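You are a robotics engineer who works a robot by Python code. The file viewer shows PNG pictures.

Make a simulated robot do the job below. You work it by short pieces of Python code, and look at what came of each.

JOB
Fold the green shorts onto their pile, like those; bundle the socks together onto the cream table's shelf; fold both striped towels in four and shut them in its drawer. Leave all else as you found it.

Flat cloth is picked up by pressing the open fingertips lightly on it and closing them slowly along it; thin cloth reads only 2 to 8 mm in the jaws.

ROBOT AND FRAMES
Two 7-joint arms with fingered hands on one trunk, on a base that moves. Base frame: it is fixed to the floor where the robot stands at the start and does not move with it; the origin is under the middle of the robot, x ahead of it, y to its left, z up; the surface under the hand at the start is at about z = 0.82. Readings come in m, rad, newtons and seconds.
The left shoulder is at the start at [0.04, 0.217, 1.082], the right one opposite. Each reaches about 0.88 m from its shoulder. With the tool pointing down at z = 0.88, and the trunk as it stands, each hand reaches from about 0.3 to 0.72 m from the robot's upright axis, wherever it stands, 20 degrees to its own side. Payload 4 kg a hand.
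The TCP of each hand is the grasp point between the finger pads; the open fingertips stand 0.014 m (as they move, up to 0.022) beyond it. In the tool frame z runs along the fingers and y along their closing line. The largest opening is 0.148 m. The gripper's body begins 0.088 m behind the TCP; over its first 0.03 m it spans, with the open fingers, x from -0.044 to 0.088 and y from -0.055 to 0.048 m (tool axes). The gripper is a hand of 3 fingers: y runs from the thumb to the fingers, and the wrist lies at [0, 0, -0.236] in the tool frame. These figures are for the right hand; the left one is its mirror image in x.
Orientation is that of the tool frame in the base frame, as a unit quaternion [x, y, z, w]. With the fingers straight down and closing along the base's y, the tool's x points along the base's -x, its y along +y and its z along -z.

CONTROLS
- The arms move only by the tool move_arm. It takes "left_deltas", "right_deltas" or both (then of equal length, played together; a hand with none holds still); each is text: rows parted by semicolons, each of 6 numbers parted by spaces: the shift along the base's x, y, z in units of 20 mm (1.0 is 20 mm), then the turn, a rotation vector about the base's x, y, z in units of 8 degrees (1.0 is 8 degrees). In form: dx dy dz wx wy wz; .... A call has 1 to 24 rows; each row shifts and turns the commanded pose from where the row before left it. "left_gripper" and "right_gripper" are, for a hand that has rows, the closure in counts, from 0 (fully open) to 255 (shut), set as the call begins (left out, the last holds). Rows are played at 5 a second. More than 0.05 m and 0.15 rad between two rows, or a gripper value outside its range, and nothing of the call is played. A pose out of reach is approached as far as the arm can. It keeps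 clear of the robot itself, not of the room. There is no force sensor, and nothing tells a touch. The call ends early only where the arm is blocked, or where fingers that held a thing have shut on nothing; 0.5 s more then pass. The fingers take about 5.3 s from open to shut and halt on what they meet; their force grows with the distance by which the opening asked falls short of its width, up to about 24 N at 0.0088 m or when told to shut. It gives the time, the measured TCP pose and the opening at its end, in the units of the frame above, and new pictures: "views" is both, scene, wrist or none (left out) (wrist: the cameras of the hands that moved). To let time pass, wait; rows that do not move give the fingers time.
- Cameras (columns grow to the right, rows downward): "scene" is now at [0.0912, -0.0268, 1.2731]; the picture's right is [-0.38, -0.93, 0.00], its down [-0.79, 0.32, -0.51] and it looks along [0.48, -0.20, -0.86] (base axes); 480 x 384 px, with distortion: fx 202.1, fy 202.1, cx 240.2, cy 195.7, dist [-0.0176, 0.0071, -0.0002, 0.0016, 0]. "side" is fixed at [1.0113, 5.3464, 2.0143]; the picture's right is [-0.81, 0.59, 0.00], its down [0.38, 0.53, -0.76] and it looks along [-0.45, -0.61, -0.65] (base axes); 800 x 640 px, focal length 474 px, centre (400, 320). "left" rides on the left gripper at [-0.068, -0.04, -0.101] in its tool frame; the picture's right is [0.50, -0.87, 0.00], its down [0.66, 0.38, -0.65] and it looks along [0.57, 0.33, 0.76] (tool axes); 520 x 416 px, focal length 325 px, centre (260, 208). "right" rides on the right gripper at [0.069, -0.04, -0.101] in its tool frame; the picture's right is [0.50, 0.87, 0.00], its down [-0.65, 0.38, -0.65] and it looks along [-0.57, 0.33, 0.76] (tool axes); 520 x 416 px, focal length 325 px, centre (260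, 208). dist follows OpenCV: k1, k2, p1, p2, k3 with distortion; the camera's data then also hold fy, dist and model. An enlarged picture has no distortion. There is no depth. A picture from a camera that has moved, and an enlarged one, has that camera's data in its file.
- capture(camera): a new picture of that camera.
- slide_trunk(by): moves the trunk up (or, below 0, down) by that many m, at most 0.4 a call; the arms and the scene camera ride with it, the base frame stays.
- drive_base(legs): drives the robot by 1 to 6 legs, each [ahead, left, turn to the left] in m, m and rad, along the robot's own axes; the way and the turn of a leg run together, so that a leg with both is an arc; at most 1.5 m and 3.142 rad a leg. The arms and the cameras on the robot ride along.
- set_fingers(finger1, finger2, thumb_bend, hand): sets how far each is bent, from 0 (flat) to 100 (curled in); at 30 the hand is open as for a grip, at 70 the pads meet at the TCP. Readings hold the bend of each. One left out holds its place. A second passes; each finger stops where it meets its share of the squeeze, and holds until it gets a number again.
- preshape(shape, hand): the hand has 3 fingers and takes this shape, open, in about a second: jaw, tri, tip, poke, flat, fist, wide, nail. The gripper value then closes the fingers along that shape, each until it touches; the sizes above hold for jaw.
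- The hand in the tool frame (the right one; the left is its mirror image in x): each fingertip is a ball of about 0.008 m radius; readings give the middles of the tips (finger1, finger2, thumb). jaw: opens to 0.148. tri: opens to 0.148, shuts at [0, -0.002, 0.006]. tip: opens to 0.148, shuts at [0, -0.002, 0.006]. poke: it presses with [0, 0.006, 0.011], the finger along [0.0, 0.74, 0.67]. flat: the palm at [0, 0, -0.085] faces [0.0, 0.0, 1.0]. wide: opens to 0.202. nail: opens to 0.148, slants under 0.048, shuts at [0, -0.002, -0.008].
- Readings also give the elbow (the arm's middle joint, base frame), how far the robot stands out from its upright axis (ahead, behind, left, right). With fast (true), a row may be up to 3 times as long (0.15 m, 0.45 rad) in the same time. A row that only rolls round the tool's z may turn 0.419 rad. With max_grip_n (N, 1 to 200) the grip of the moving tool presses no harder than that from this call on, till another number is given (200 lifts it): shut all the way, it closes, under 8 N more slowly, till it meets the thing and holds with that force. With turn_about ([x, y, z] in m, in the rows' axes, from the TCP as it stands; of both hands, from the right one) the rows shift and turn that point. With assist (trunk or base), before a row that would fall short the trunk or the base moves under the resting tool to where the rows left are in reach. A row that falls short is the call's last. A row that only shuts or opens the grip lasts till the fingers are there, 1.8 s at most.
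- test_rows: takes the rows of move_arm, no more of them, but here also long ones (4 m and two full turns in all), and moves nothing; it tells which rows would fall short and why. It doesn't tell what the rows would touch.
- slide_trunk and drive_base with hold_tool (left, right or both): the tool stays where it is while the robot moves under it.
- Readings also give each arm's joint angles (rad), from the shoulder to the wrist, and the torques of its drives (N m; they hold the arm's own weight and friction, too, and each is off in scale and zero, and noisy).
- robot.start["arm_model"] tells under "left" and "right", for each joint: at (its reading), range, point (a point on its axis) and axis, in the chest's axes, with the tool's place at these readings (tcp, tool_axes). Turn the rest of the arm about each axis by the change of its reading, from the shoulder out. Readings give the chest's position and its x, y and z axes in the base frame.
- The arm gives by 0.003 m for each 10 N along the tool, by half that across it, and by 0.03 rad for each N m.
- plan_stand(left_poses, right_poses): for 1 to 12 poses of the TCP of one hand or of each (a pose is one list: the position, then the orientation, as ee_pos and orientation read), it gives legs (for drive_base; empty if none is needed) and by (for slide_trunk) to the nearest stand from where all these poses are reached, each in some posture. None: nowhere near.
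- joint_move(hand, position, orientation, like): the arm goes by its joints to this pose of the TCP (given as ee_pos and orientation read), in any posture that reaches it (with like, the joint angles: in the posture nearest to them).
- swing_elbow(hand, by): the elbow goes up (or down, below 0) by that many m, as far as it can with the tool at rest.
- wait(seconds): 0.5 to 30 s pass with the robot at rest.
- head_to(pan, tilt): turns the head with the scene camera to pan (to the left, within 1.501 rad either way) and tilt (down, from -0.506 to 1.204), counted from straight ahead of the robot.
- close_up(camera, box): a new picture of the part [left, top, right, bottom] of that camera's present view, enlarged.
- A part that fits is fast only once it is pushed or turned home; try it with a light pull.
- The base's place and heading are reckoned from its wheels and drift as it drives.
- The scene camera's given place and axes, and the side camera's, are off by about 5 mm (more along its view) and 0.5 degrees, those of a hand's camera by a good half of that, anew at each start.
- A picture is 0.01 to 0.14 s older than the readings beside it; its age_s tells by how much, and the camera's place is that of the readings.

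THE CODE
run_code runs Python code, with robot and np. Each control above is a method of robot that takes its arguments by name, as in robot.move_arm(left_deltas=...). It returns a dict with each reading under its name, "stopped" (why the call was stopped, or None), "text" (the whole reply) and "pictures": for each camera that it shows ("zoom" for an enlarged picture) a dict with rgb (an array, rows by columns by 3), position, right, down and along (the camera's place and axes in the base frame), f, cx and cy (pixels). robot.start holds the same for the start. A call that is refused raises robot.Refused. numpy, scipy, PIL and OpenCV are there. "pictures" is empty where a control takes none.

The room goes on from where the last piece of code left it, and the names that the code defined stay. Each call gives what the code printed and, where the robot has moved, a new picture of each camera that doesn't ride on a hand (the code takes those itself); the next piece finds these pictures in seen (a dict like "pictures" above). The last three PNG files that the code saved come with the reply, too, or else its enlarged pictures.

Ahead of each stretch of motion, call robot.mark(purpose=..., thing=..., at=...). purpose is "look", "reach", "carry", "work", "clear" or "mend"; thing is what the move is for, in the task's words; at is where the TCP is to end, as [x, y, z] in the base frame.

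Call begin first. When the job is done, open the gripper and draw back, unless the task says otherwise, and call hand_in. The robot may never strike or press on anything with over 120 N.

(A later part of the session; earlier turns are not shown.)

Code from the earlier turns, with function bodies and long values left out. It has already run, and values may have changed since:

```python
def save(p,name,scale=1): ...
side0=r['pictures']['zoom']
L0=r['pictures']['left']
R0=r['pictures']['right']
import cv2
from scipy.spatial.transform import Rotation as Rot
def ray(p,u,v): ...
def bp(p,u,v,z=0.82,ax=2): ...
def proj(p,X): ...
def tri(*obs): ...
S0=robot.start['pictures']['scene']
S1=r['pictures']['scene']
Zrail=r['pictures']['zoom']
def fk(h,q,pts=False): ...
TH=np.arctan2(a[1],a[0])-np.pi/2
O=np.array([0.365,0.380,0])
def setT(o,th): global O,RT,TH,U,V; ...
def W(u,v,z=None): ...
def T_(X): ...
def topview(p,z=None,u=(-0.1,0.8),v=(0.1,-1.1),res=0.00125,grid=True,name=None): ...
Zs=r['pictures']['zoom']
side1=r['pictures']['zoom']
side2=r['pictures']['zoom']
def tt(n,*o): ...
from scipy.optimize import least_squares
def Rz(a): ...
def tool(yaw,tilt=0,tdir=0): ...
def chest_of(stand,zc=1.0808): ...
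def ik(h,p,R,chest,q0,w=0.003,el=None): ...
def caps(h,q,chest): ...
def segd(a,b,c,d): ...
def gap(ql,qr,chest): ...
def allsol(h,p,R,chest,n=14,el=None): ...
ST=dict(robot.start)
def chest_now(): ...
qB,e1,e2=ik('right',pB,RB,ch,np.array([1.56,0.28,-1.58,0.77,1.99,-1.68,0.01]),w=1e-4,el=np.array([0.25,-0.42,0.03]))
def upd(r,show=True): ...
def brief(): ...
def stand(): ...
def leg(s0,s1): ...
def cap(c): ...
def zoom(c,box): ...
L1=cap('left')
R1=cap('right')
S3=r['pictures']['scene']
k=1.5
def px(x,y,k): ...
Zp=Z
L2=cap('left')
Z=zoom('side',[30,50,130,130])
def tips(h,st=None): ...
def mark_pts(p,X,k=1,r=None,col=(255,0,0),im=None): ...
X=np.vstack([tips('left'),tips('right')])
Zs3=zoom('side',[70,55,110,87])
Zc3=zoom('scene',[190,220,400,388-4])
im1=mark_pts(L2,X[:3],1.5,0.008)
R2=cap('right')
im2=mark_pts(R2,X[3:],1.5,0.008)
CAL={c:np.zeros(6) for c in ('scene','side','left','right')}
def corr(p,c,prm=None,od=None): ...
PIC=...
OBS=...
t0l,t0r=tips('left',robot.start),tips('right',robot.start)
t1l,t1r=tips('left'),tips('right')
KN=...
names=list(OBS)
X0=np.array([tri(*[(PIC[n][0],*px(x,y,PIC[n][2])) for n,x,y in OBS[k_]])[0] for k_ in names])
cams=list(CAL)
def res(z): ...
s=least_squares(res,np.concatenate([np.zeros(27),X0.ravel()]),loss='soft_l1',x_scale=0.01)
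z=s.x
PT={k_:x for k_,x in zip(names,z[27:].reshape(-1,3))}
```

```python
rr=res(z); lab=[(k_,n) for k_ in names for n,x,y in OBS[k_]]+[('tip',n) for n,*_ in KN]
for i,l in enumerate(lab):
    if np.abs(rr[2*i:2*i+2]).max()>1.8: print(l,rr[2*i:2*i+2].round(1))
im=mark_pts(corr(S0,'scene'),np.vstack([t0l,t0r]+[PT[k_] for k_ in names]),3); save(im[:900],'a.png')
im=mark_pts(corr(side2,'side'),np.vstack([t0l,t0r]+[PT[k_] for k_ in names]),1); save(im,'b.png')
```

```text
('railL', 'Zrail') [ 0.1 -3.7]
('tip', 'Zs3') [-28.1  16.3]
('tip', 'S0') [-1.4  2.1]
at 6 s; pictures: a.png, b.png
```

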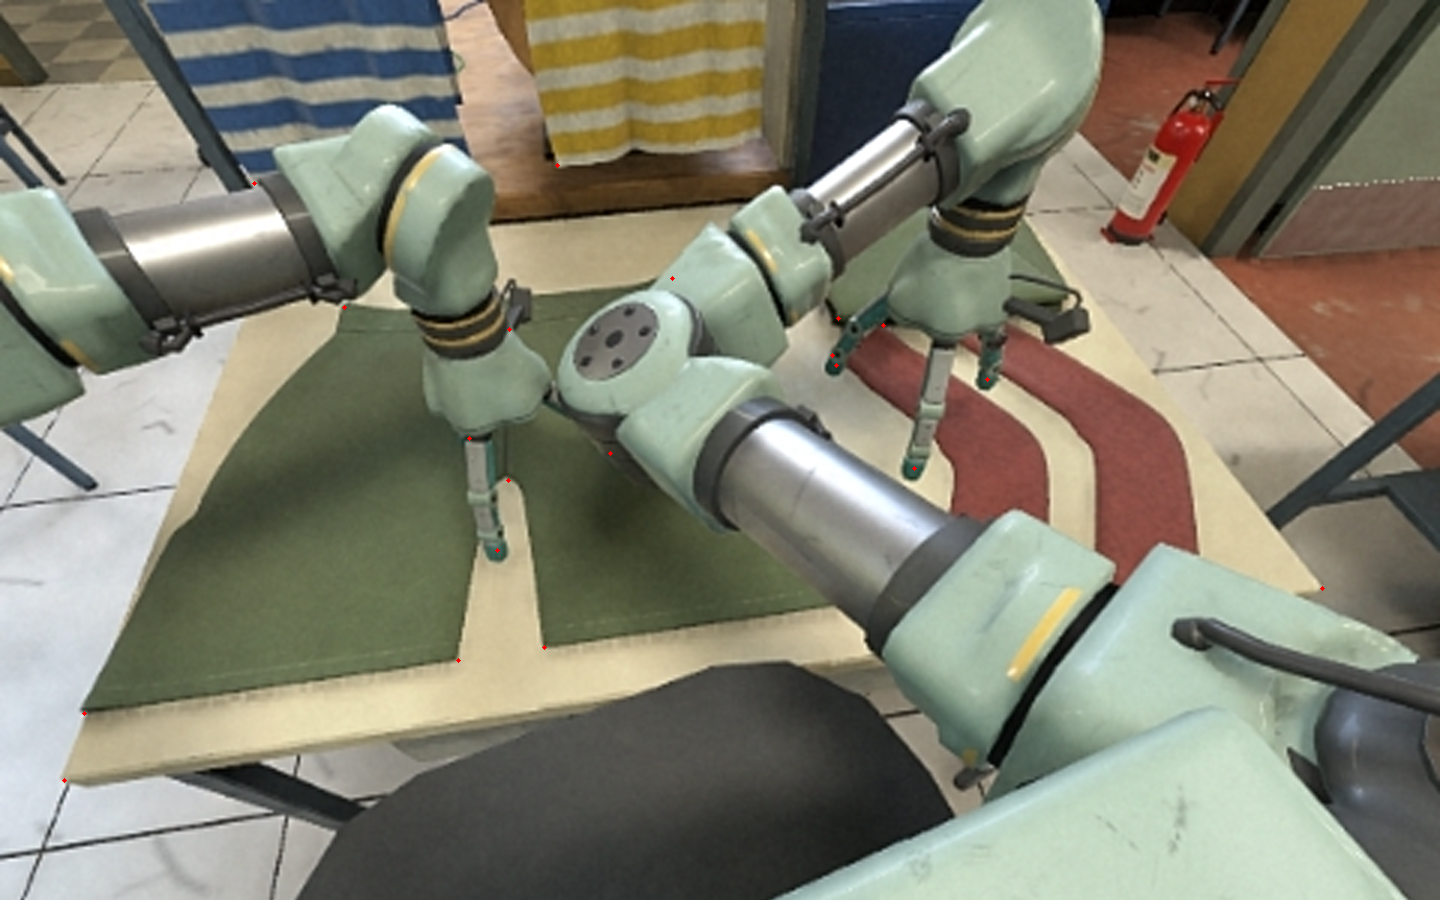

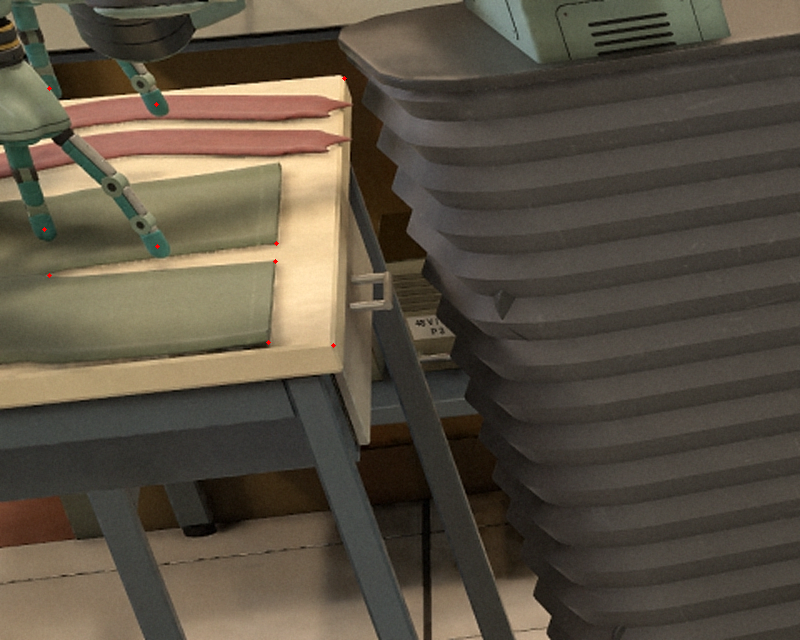

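```python
KN[8]=('Zs3',t1r[2],370,212)
s=least_squares(res,z,loss='soft_l1',x_scale=0.01); z=s.x; print('rms',np.sqrt(np.mean(res(z)**2)))
for i,c in enumerate(cams): CAL[c]=z[6*i:6*i+6].copy(); print(c,np.degrees(CAL[c][:3]),CAL[c][3:])
od=z[24:27].copy(); PT={k_:x for k_,x in zip(names,z[27:].reshape(-1,3))}
c0=W(-0.275,-0.11,0)
a=PT['FL']-PT['FR']; th_true=np.arctan2(a[1],a[0])-np.pi/2; print(np.degrees(th_true),od)
O_true=PT['FL'].copy(); setT(O_true,th_true)
PTT={k_:T_(PT[k_]) for k_ in names}
for k_ in names: print(k_,PTT[k_])
FR_TRUE=(O.copy(),TH)
# table frame as seen in the (drifted) reckoned base frame
setT(c0+Rz(-od[2])@(O_true*[1,1,0]-c0-np.array([od[0],od[1],0])),th_true-od[2]); ZT=0.818
def capc(c): return corr(robot.capture(camera=c)['pictures'][c],c)
def zoomc(c,box): return corr(zoom(c,box),c)
def side_fix(p):
    # express the fixed camera in the reckoned frame
    o,t=FR_TRUE; R=Rz(TH-t); q=dict(p); q.update(position=O+R@(p['position']-o),right=R@p['right'],down=R@p['down'],along=R@p['along']); return q
def sidez(box): return side_fix(zoomc('side',box))
brief()
topview(corr(R2,'right'),z=0.826,u=(0.1,0.65),v=(0.05,-0.5),res=0.0007,name='a.png');topview(corr(L2,'left'),z=0.824,u=(-0.05,0.4),v=(0.1,-0.35),res=0.0006,name='b.png');
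topview(corr(S3,'scene'),z=0.85,u=(0.3,0.8),v=(-0.6,-1.1),res=0.0007,name='c.png');
```

```text
rms 0.566586900277268
scene [ 0.3483 -0.3208 -0.1862] [ 0.003  -0.0043  0.0153]
side [ 0.0395 -0.1649 -0.1384] [ 0.0001 -0.0007 -0.0007]
left [ 0.1458  0.1306 -0.0372] [ 0.0034 -0.0014  0.0034]
right [-0.0858  0.0941  0.029 ] [ 0.0041  0.0003 -0.0006]
-12.567289353590763 [-0.0013  0.0028  0.0044]
FL [0.     0.     0.8156]
FR [-0.     -1.0153  0.816 ]
hemL [ 0.049  -0.0024  0.8228]
hemIL [ 0.0492 -0.2844  0.821 ]
hemIR [ 0.0496 -0.352   0.82  ]
crotch [ 0.2356 -0.3192  0.8197]
waistR [ 0.5281 -0.5145  0.8256]
waistL [ 0.5218 -0.129   0.8358]
junc [ 0.4641 -0.3165  0.8243]
cuffL [ 0.3562 -0.6712  0.8248]
cuffR [ 0.3944 -0.7406  0.8282]
pileFL [ 0.3913 -0.6838  0.8444]
shFL [ 0.4345 -0.6972  1.2055]
shBL [ 0.6812 -0.699   1.2062]
shBR [ 0.6796 -1.0107  1.2076]
railL [ 0.6245 -0.0216  1.1873]
yFL [ 0.6207 -0.3963  0.9204]
bFL [ 0.6255 -0.0618  0.9267]
L T [0.2197 0.0011 0.9497] z [-0. -0. -1.] y [-0.22  0.98 -0.  ] w 0.1479 bend [30.0, 30.0, 30.0] q [ 1.64  0.17 -1.69  1.44 -2.04  1.77 -0.86]
R T [ 0.2174 -0.3592  0.9906] z [-0. -0. -1.] y [-0.22  0.98 -0.  ] w 0.1479 bend [30.0, 30.0, 30.0] q [ 1.34 -0.39  1.13  1.93  0.61  2.59 -0.96]
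stand [-0.293 -0.107 12.874] chest z 1.1901 t 6.1
at 6 s; pictures: a.png, b.png, c.png
```

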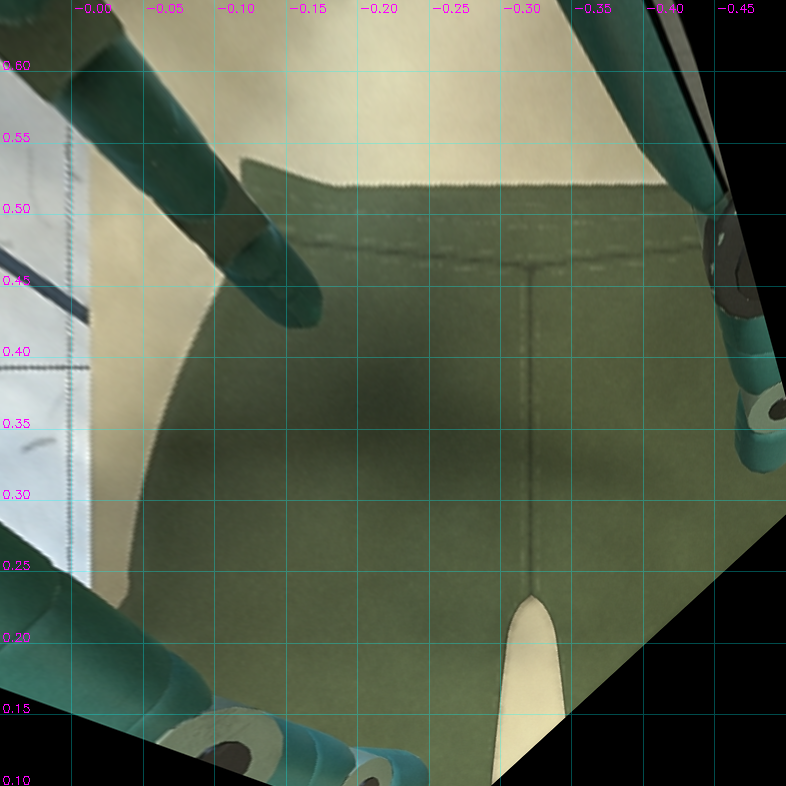

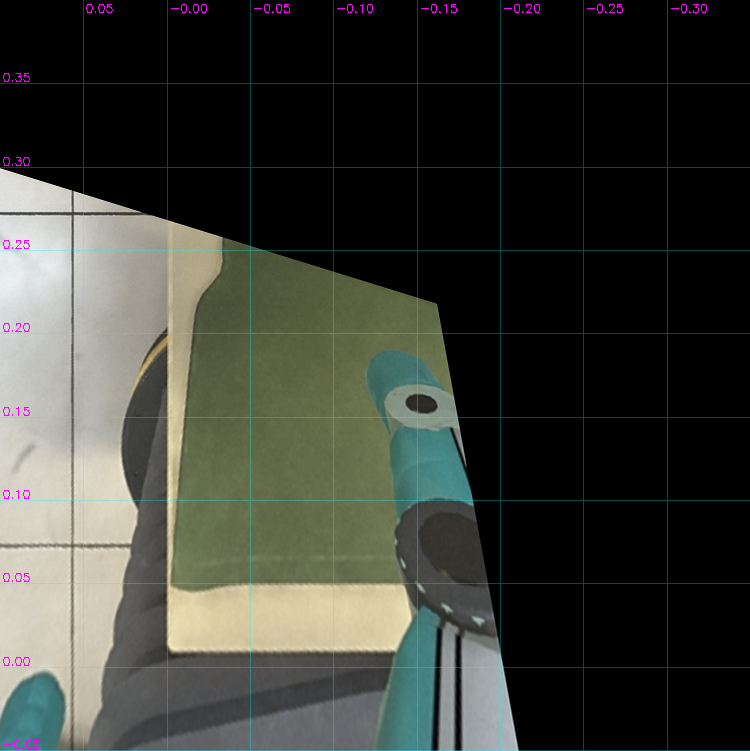

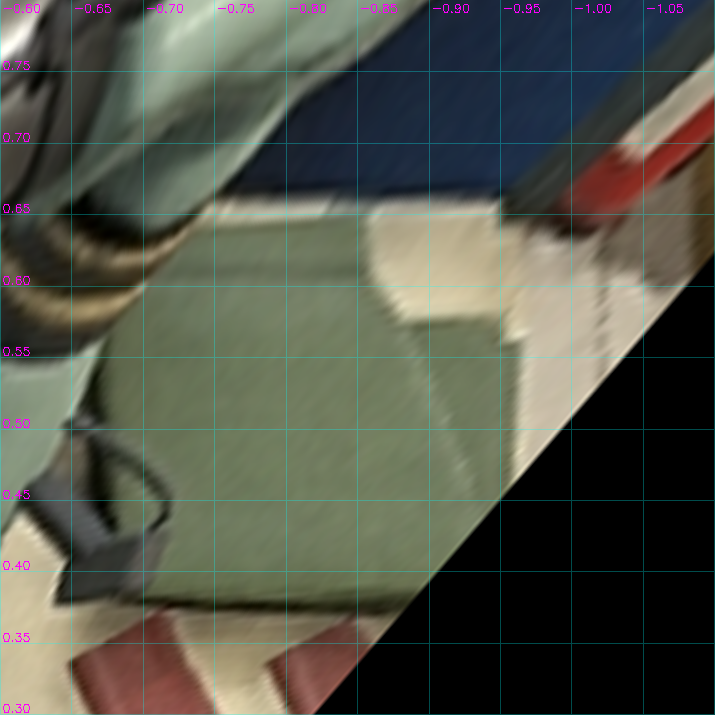

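```python
ZT=0.816
ch=chest_now()
pB0=W(0.37,-0.17,0.97); RB=tool(-20,12,15)
qB,e1,e2=ik('right',pB0,RB,ch,qB,w=1e-4,el=np.array([0.25,-0.42,0.0])); print(qB,e1,e2,gap(np.array(ST['left_joint angles']),qB,ch))
q2,e1,e2=ik('right',W(0.435,-0.11,0.84),RB,ch,qB,w=1e-4,el=np.array([0.25,-0.42,0.0])); print(q2,e1,e2)
robot.mark(purpose='reach',thing='green shorts',at=pB0.tolist())
try:
    r=upd(robot.joint_move(hand='right',position=pB0.tolist(),orientation=Rot.from_matrix(RB).as_quat().tolist(),like=qB.tolist())); print(r['text'][:200])
except robot.Refused as e: print('refused',e)
```

```text
[ 1.5698  0.5606 -1.5365  1.3543  1.9567 -1.7448  0.3369] 3.559403408401979e-05 0.00013294425334768245 0.07789866116498026
[ 1.4247  0.1783 -1.7476  0.6145  1.9461 -1.35   -0.1514] 0.00017994890752914402 0.0006179644554060364
L T [ 0.2198 -0.0008  0.9499] z [-0.  0. -1.] y [-0.22  0.98  0.  ] w 0.1479 bend [30.0, 30.0, 30.0] q [ 1.65  0.17 -1.69  1.44 -2.04  1.77 -0.85]
R T [ 0.372  -0.1709  0.9682] z [ 0.2   0.05 -0.98] y [0.33 0.94 0.12] w 0.1479 bend [30.0, 30.0, 30.0] q [ 1.57  0.57 -1.53  1.38  1.95 -1.75  0.36]
stand [-0.293 -0.107 12.76 ] chest z 1.1893 t 14.9
time: 14.9
left_ee_pos: [0.5959, 0.3215, 0.9499]
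left_orientation: [0.001, 1.0, 0.001, -0.001]
left_gripper_width: 0.1479
left_shape: jaw
left_bend: [30.0, 30.0, 30.0]
left_fingertips: [[-0.0713, 0.04
at 15 s; pictures: scene, side
```

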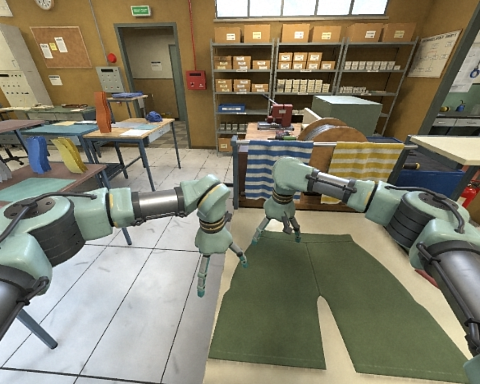

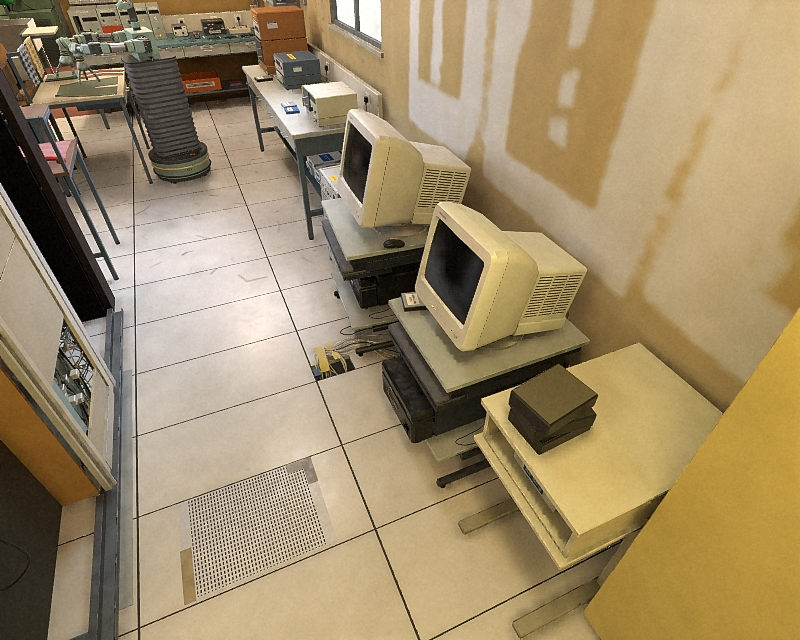

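```python
from scipy.spatial.transform import Slerp
from scipy.interpolate import PchipInterpolator
from scipy.ndimage import gaussian_filter1d
CMD={}
def meas(h): return np.array(ST[h+'_ee_pos'],float),Rot.from_quat(ST[h+'_orientation']).as_matrix()
def sync(*hs):
    for h in hs or ('left','right'): CMD[h]=meas(h)
def plan(paths,step=0.04,rstep=0.125,n=None,smooth=0.25,ease=True):
    """paths: {hand:[(p,R),...]} equal counts; returns {hand:[(p,R) per row]}"""
    m=len(next(iter(paths.values()))); N=60; D={}
    for h,wp in paths.items():
        w=[CMD[h]]
        for p,R in wp: w.append((w[-1][0] if p is None else np.array(p,float),w[-1][1] if R is None else R))
        t=np.linspace(0,m,m*N+1); P=np.stack([np.interp(t,np.arange(m+1),[x[0][i] for x in w]) for i in range(3)],1)
        Q=Slerp(np.arange(m+1),Rot.from_matrix([x[1] for x in w]))(t).as_quat()
        for i in range(1,len(Q)):
            if Q[i]@Q[i-1]<0: Q[i]=-Q[i]
        if m>1 and smooth>0:
            A=np.hstack([P,Q]); E=np.vstack([2*A[0]-A[N:0:-1],A,2*A[-1]-A[-2:-N-2:-1]]); A=gaussian_filter1d(E,smooth*N*0.5,axis=0)[N:-N]; P,Q=A[:,:3],A[:,3:]
        D[h]=(P,Rot.from_quat(Q))
    ds=np.max([np.maximum(np.linalg.norm(np.diff(P,axis=0),axis=1)/step,(Q[1:]*Q[:-1].inv()).magnitude()/rstep) for P,Q in D.values()],axis=0)+1e-6
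    S=np.concatenate([[0],np.cumsum(ds)]); L=S[-1]
    if n is None: n=int(np.ceil(L+(1 if ease and L>1.5 else 0)))
    n=max(n,1); wgt=np.ones(n)
    if ease and n>=3: wgt[0]=wgt[-1]=0.5
    idx=np.interp(np.cumsum(wgt)/wgt.sum()*L,S,np.arange(len(S)))
    out={}
    for h,(P,Q) in D.items():
        ii=np.arange(len(P)); Rs=Slerp(ii,Q)(np.clip(idx,0,len(P)-1)).as_matrix()
        out[h]=[(np.array([np.interp(i,ii,P[:,j]) for j in range(3)]),R) for i,R in zip(idx,Rs)]
    return out
def rowtext(h,poses,start=None):
    p0,R0_=CMD[h] if start is None else start; rows=[]
    for p,R in poses:
        rows.append(' '.join('%.4f'%x for x in list((p-p0)/0.02)+list(np.degrees(Rot.from_matrix(R@R0_.T).as_rotvec())/8))); p0,R0_=p,R
    return '; '.join(rows)
def play(pl,lg=None,rg=None,show=True,**kw):
    n=len(next(iter(pl.values()))); r=None
    nch=int(np.ceil(n/24)); cs=int(np.ceil(n/nch))
    for a in range(0,n,cs):
        args={h+'_deltas':rowtext(h,ps[a:a+cs]) for h,ps in pl.items()}
        if lg is not None: args['left_gripper']=int(lg)
        if rg is not None: args['right_gripper']=int(rg)
        r=upd(robot.move_arm(**args,**kw),show=False)
        for h,ps in pl.items(): CMD[h]=ps[a:a+cs][-1]
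        if r.get('stopped'): print(r['text'][:400]); sync(*pl); break
    for h in pl:
        p,R=meas(h); print(h,'err mm',(1000*RT.T@(p-CMD[h][0])).round(1),'deg',np.degrees(Rot.from_matrix(R@CMD[h][1].T).magnitude()).round(1),'rows',n)
    if show: brief()
    return r
def go(left=None,right=None,lg=None,rg=None,step=0.04,rstep=0.125,n=None,smooth=0.25,ease=True,**kw):
    return play(plan({h:w for h,w in (('left',left),('right',right)) if w is not None},step,rstep,n,smooth,ease),lg,rg,**kw)
def test(left=None,right=None,**kw):
    pl=plan({h:w for h,w in (('left',left),('right',right)) if w is not None},**kw); n=len(next(iter(pl.values())))
    if n>24: pl=plan({h:w for h,w in (('left',left),('right',right)) if w is not None},n=24)
    r=robot.test_rows(**{h+'_deltas':rowtext(h,ps) for h,ps in pl.items()}); print(n,'rows:',r['text'][:600]); return r
sync()
RA=tool(-4); RB=tool(-22,9,-12)
A=(0.105,-0.014); B=(0.43,-0.102)
test(left=[(W(*A,0.87),RA),(W(*A,0.835),RA)],right=[(W(*B,0.87),RB),(W(*B,0.835),RB)])
```

```text
6 rows: every row is in reach
left fingertips at the last pose, as now bent (base frame): [[0.56, 0.354, 0.83], [0.424, 0.395, 0.83], [0.456, 0.257, 0.83]]
right fingertips at the last pose, as now bent (base frame): [[0.743, 0.251, 0.821], [0.858, 0.171, 0.843], [0.731, 0.11, 0.829]]
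at 15 s; pictures: scene, side
```

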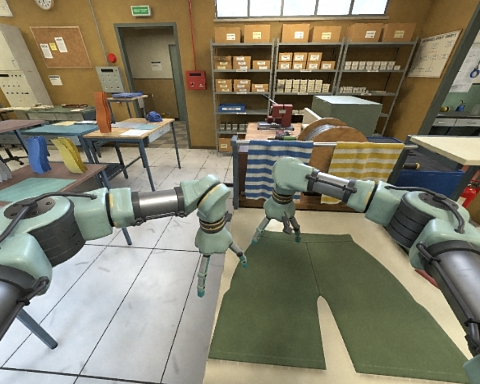

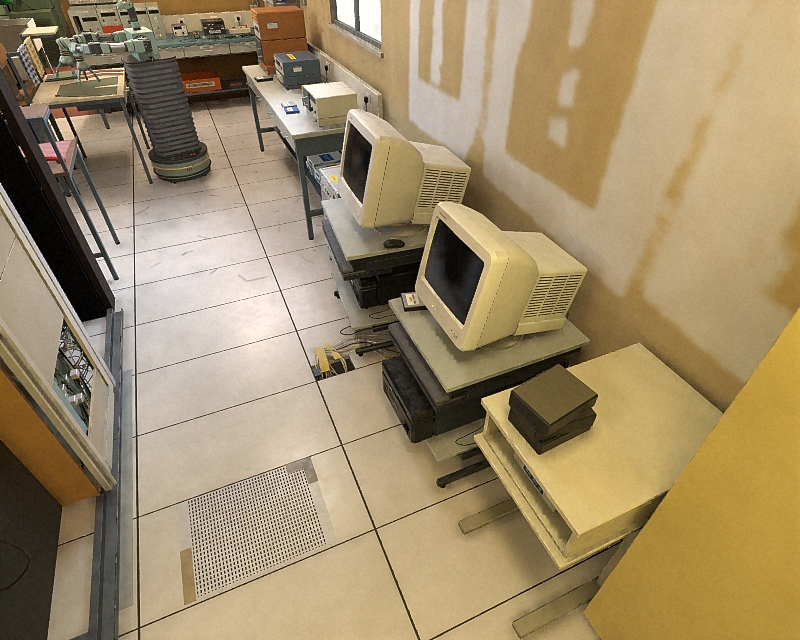

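```python
robot.mark(purpose='reach',thing='green shorts',at=W(*A,0.865).tolist())
go(left=[(W(*A,0.865),RA)],right=[(W(*B,0.868),RB)],lg=140,rg=140,n=13)
print(ST['left_fingertips'],ST['right_fingertips'],ST['left_joint torques'],ST['right_joint torques'])
L3=capc('left');R3=capc('right')
save(np.hstack([mark_pts(L3,[W(*A,0.822)],1.4),mark_pts(R3,[W(*B,0.822)],1.4)]),'a.png')
Z=sidez([45,62,135,134-20]); save(Z,'b.png',1.2)
```

```text
left err mm [-1.  -0.1  0.4] deg 0.3 rows 13
right err mm [2.1 1.7 0. ] deg 0.5 rows 13
L T [ 0.104  -0.0141  0.8654] z [-0. -0. -1.] y [ 0.07  1.   -0.  ] w 0.0666 bend [52.0, 52.0, 52.0] q [ 1.51  0.25 -1.78  1.91 -2.2   1.65 -0.68]
R T [ 0.4321 -0.1003  0.868 ] z [ 0.15 -0.03 -0.99] y [0.38 0.93 0.03] w 0.0666 bend [52.0, 52.0, 52.0] q [ 1.42  0.08 -1.5   0.48  1.82 -1.62 -0.06]
stand [-0.293 -0.107 12.76 ] chest z 1.1893 t 18.8
[[-0.036, 0.0214, 0.0066], [0.0362, 0.0213, 0.0062], [-0.0005, -0.0405, 0.006]] [[0.0354, 0.0199, 0.0056], [-0.0367, 0.0207, 0.0059], [-0.0001, -0.0416, 0.0061]] [21.59, 2.64, 5.66, -0.32, -0.13, -0.02, 0.24] [23.71, -0.89, 3.36, -0.41, -0.22, -0.14, 0.04]
at 19 s; pictures: scene, side, a.png, b.png
```

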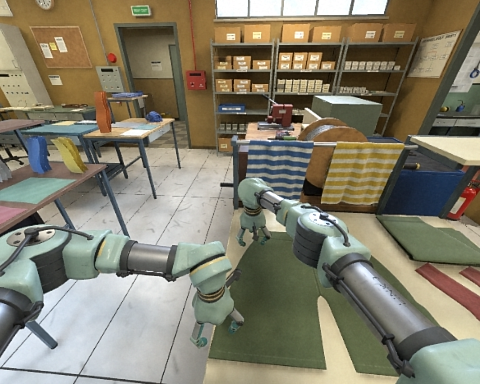

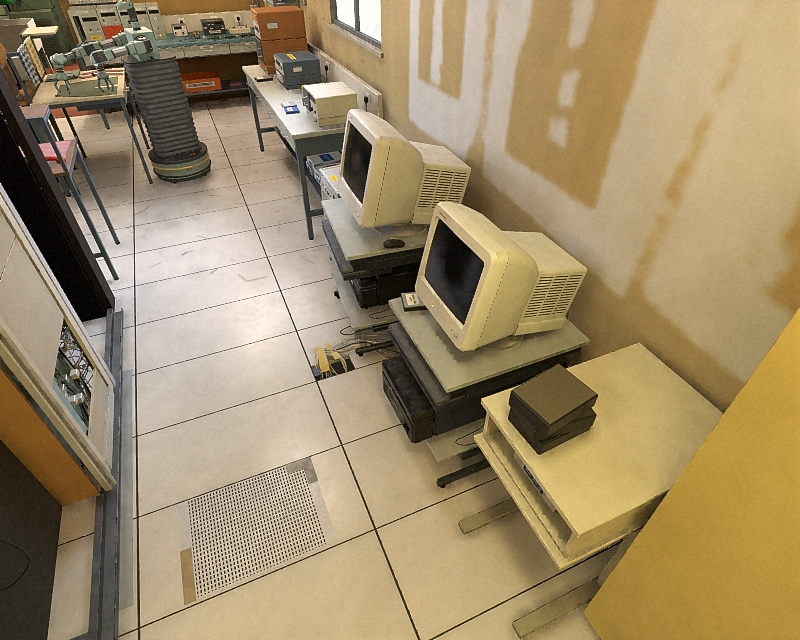

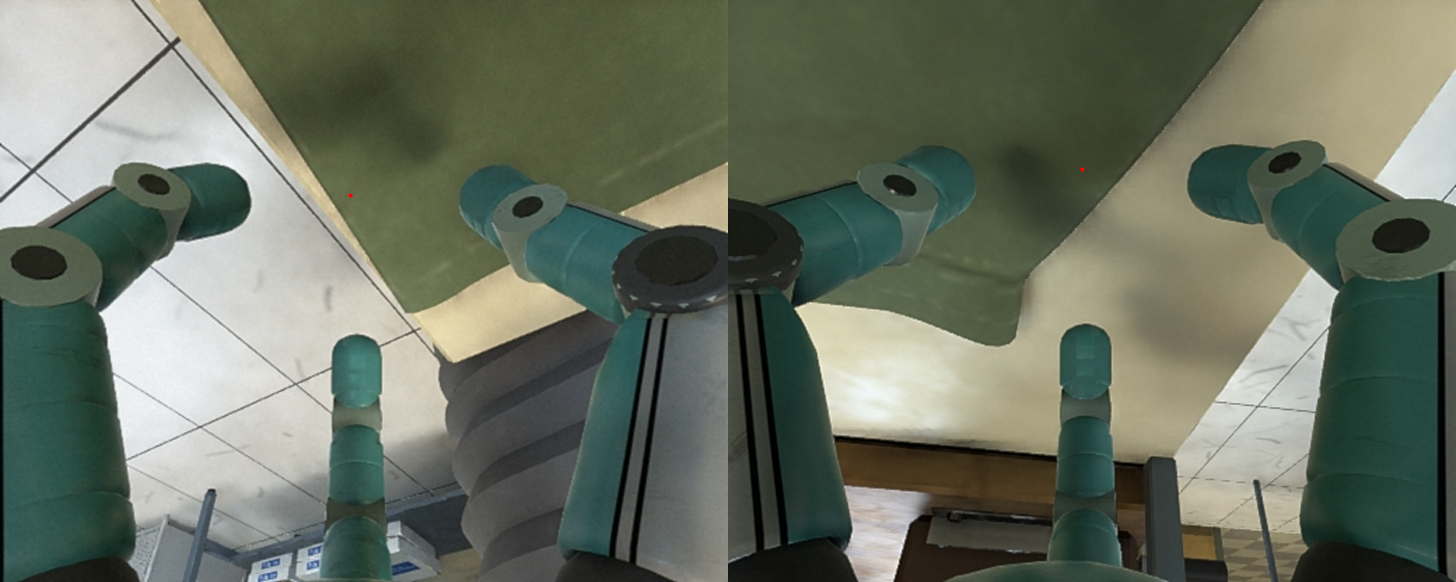

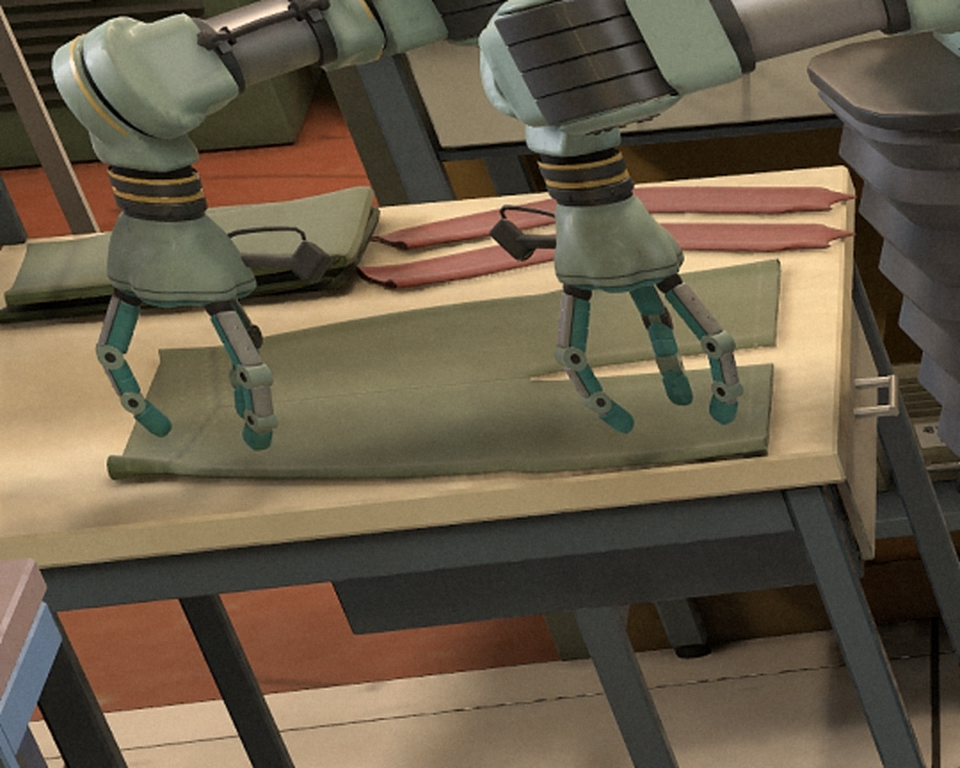

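```python
RB=tool(-22,9.7,6)
def info(hs=('left','right')):
    for h in hs: print(h,'tips',np.array([T_(x) for x in tips(h)]).round(4).tolist(),'tq',ST[h+'_joint torques'],'loc',ST[h+'_fingertips'])
def force(h,base=None):
    # vertical force estimate from torque change
    q=np.array(ST[h+'_joint angles']); J=np.array([(fk(h,q+1e-4*np.eye(7)[i])[0]-fk(h,q)[0])/1e-4 for i in range(7)])
    return J
robot.mark(purpose='reach',thing='green shorts',at=W(*A,0.832).tolist())
go(left=[(W(A[0]+0.001,A[1],0.8325),RA)],right=[(W(B[0]-0.002,B[1]-0.002,0.836),RB)],step=0.012)
info()
L4=capc('left');R4=capc('right')
save(np.hstack([mark_pts(L4,[W(*A,0.822)],1.4),mark_pts(R4,[W(*B,0.822)],1.4)]),'a.png')
Z=sidez([50,78,122,102]); save(Z,'b.png',1.6)
```

```text
left err mm [-2.2 -0.8  3.1] deg 0.4 rows 4
right err mm [1.6 0.6 3.9] deg 0.3 rows 4
L T [ 0.1038 -0.0148  0.8356] z [ 0. -0. -1.] y [ 0.07  1.   -0.  ] w 0.0666 bend [52.0, 52.0, 52.0] q [ 1.45  0.24 -1.82  1.88 -2.25  1.61 -0.67]
R T [ 0.4296 -0.1034  0.8399] z [ 0.16  0.02 -0.99] y [0.37 0.93 0.08] w 0.0666 bend [52.0, 52.0, 52.0] q [ 1.37  0.13 -1.49  0.55  1.78 -1.53 -0.08]
stand [-0.293 -0.107 12.76 ] chest z 1.1894 t 19.9
left tips [[0.1412, 0.0041, 0.8289], [0.0691, 0.0088, 0.8293], [0.1017, -0.0553, 0.8298]] tq [19.32, 1.12, 4.1, -0.17, 0.1, -0.14, 0.01] loc [[-0.036, 0.0214, 0.0066], [0.0362, 0.0213, 0.0062], [-0.0005, -0.0405, 0.006]]
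right tips [[0.4055, -0.0715, 0.8308], [0.4718, -0.098, 0.841], [0.4153, -0.1418, 0.8307]] tq [18.93, -2.57, 3.44, 0.06, 0.18, 0.22, 0.1] loc [[0.0354, 0.0199, 0.0056], [-0.0367, 0.0207, 0.0059], [-0.0001, -0.0416, 0.0061]]
at 20 s; pictures: scene, side, a.png, b.png
```

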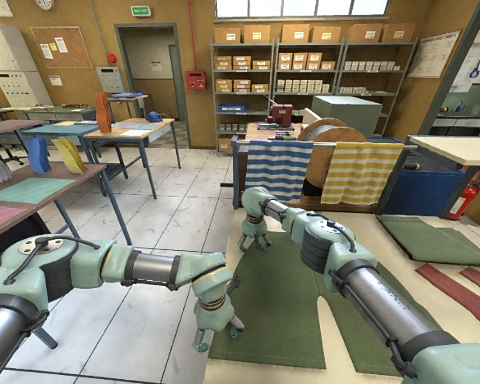

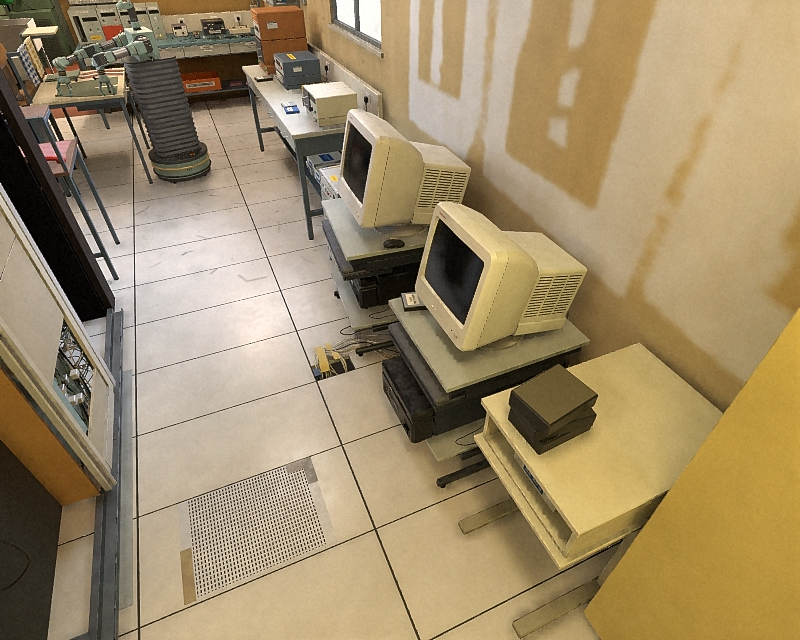

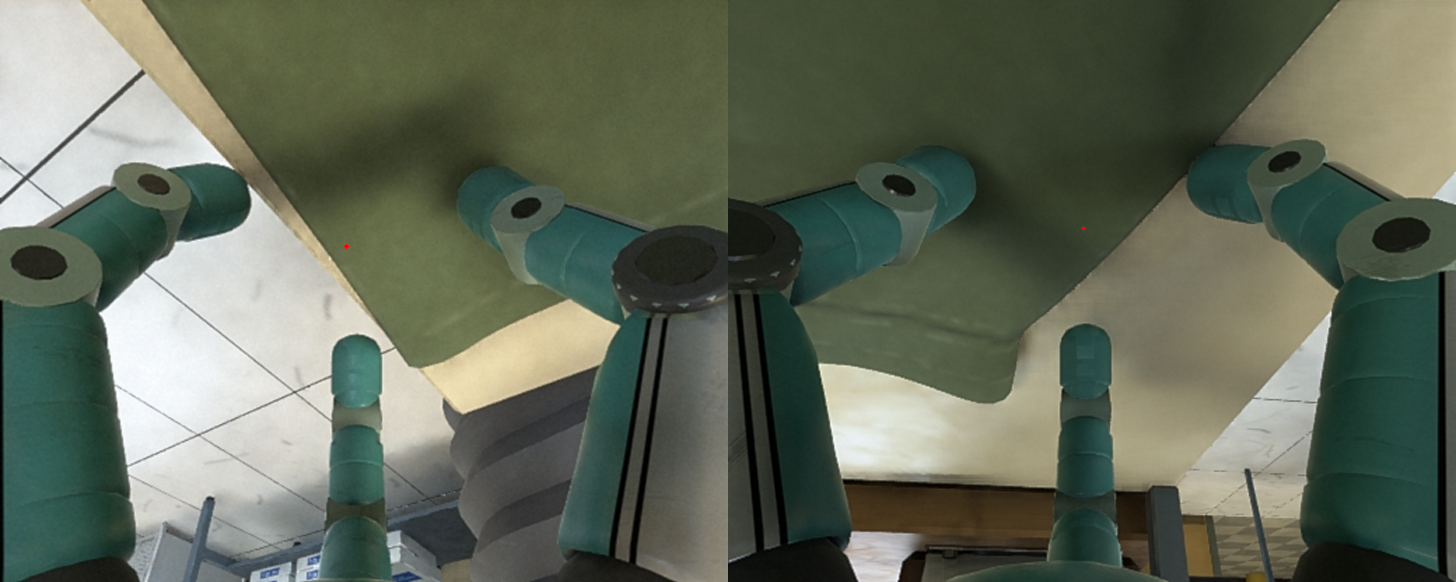

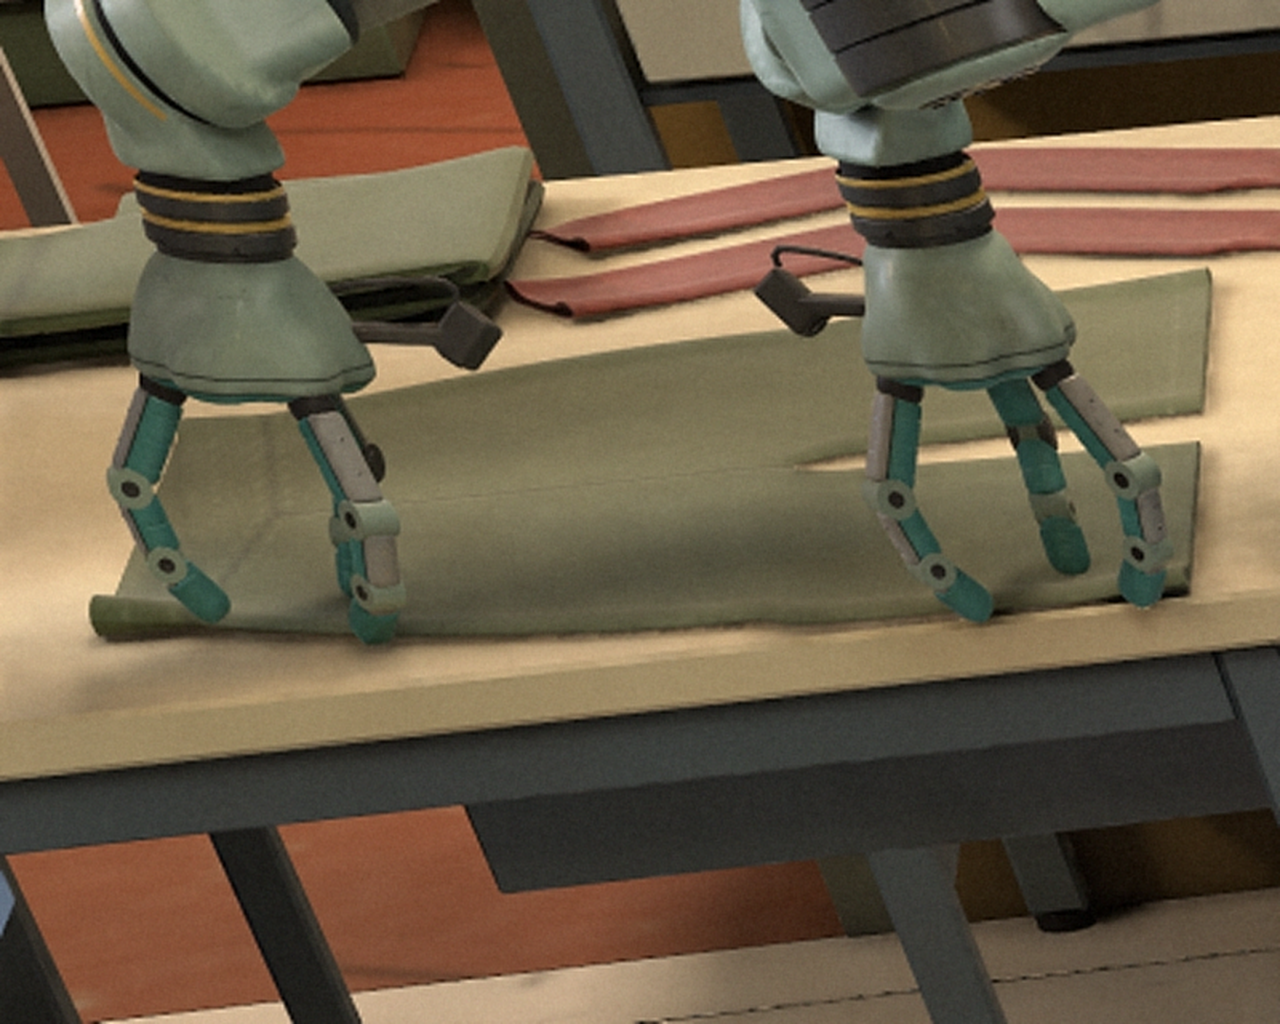

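```python
L2c=corr(L2,'left')
tt('FL',(L2c,*px(472,403,1.5)),(L3,*px(452,362,1.4)),(L4,*px(464,413,1.4)))
tt('hemL',(L2c,*px(465,365,1.5)),(L3,*px(410,312,1.4)),(L4,*px(414,366,1.4)))
dn=lambda h,d:(CMD[h][0]-np.array([0,0,d]),None)
go(left=[dn('left',0.002)],right=[dn('right',0.002)],n=1)
info()
L5=capc('left');R5=capc('right')
save(np.hstack([mark_pts(L5,[W(*A,0.822)],1.4),mark_pts(R5,[W(*B,0.822)],1.4)]),'a.png')
```

```text
FL [-0.0111  0.0016  0.8079] [0.0002, 0.0008, 0.0009]
hemL [ 0.0434 -0.0024  0.819 ] [0.0009, 0.0006, 0.0003]
left err mm [-2.  -1.1  4.9] deg 0.7 rows 1
right err mm [1.1 0.1 5.5] deg 0.4 rows 1
L T [ 0.104  -0.0151  0.8354] z [ 0.   -0.01 -1.  ] y [ 0.07  1.   -0.01] w 0.0656 bend [52.0, 52.0, 53.0] q [ 1.45  0.25 -1.81  1.88 -2.25  1.6  -0.67]
R T [ 0.4291 -0.1039  0.8395] z [ 0.16  0.01 -0.99] y [0.37 0.93 0.07] w 0.067 bend [52.0, 52.0, 52.0] q [ 1.37  0.13 -1.49  0.54  1.78 -1.53 -0.08]
stand [-0.293 -0.107 12.76 ] chest z 1.1894 t 20.7
left tips [[0.1414, 0.0037, 0.8287], [0.0693, 0.0085, 0.8288], [0.1021, -0.0552, 0.8298]] tq [17.21, 1.39, 3.58, -0.58, -0.34, -0.07, 0.15] loc [[-0.036, 0.0214, 0.0066], [0.0362, 0.0213, 0.0062], [-0.0008, -0.0401, 0.0061]]
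right tips [[0.4054, -0.0713, 0.8304], [0.4713, -0.0985, 0.8406], [0.4148, -0.1424, 0.8305]] tq [17.26, -2.5, 2.68, -0.26, 0.5, 0.12, 0.11] loc [[0.0353, 0.0207, 0.0055], [-0.0367, 0.0207, 0.0059], [-0.0001, -0.0416, 0.0061]]
at 21 s; pictures: scene, side, a.png
```

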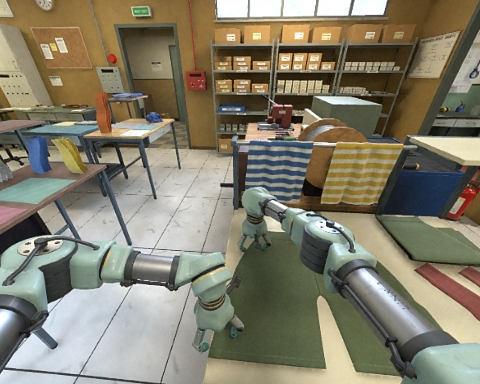

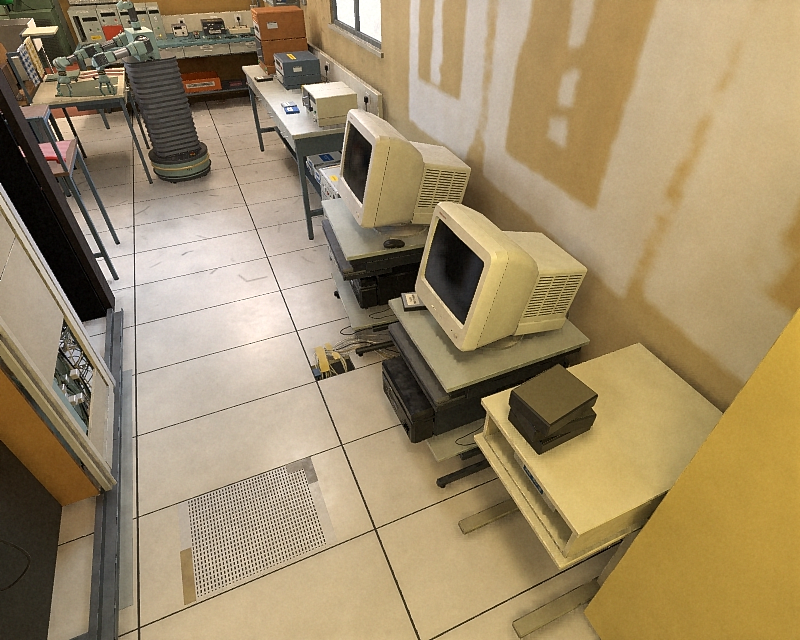

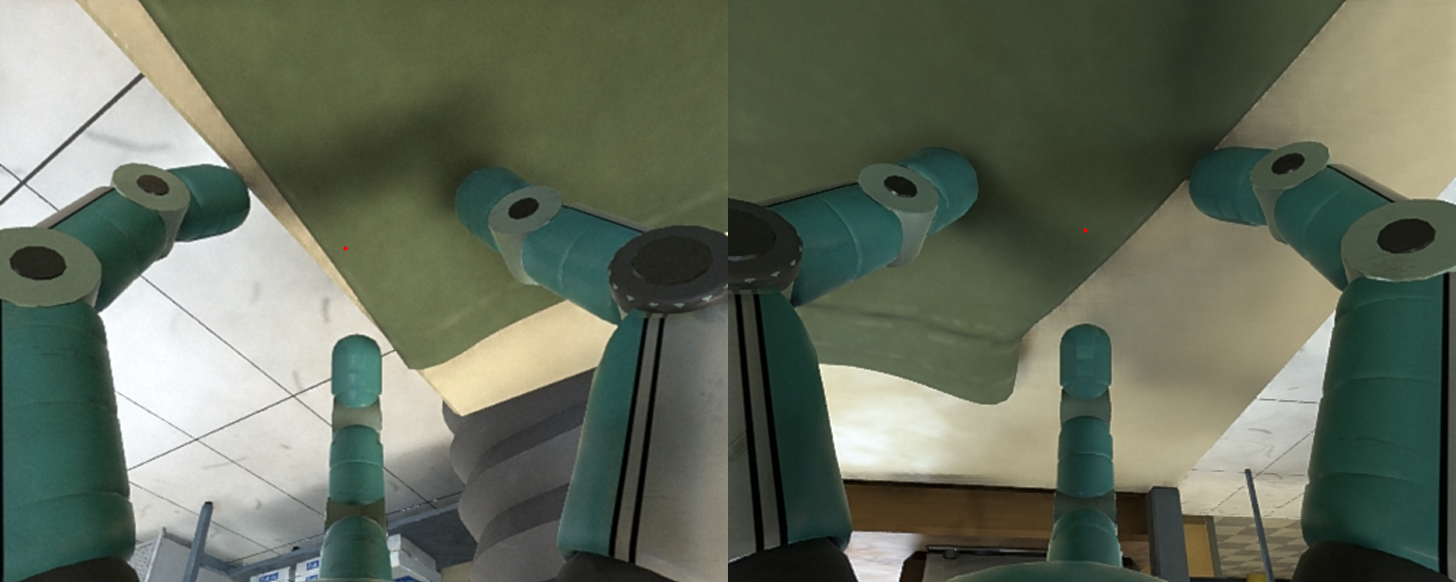

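```python
robot.mark(purpose='work',thing='green shorts',at=W(*A,0.834).tolist())
go(left=[dn('left',-0.001)],right=[dn('right',0.0003)],n=13,lg=255,rg=255,ease=False)
info()
def wr(name='a.png',k=1.4):
    global LL,RR
    LL=capc('left');RR=capc('right'); save(np.hstack([mark_pts(LL,np.zeros((0,3)),k),mark_pts(RR,np.zeros((0,3)),k)]),name)
wr()
Z=sidez([50,78,122,102]); save(Z,'b.png',1.4)
```

```text
left err mm [-2.2 -0.2  1.2] deg 0.1 rows 13
right err mm [1.3 1.6 3.8] deg 0.3 rows 13
L T [ 0.1038 -0.0142  0.8327] z [ 0.  0. -1.] y [0.07 1.   0.  ] w 0.0 bend [88.0, 82.0, 85.0] q [ 1.45  0.24 -1.82  1.87 -2.25  1.6  -0.67]
R T [ 0.4293 -0.1024  0.8375] z [ 0.16  0.02 -0.99] y [0.37 0.93 0.08] w 0.0105 bend [71.0, 72.0, 62.0] q [ 1.37  0.13 -1.49  0.56  1.77 -1.52 -0.07]
stand [-0.293 -0.107 12.76 ] chest z 1.1893 t 26.8
left tips [[0.0793, -0.0277, 0.8499], [0.1197, -0.0163, 0.8414], [0.1045, -0.0087, 0.8334]] tq [21.46, 0.31, 5.74, 0.21, -0.04, -0.06, 0.13] loc [[0.0235, -0.0151, -0.0172], [-0.016, -0.001, -0.0087], [-0.0003, 0.0056, -0.0007]]
right tips [[0.4271, -0.0997, 0.8305], [0.4309, -0.1081, 0.8316], [0.4226, -0.1209, 0.832]] tq [19.57, -1.12, 2.89, -0.31, -0.13, -0.04, 0.09] loc [[0.004, 0.0012, 0.0066], [-0.0028, -0.0051, 0.006], [-0.0001, -0.02, 0.004]]
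at 27 s; pictures: scene, side, a.png, b.png
```

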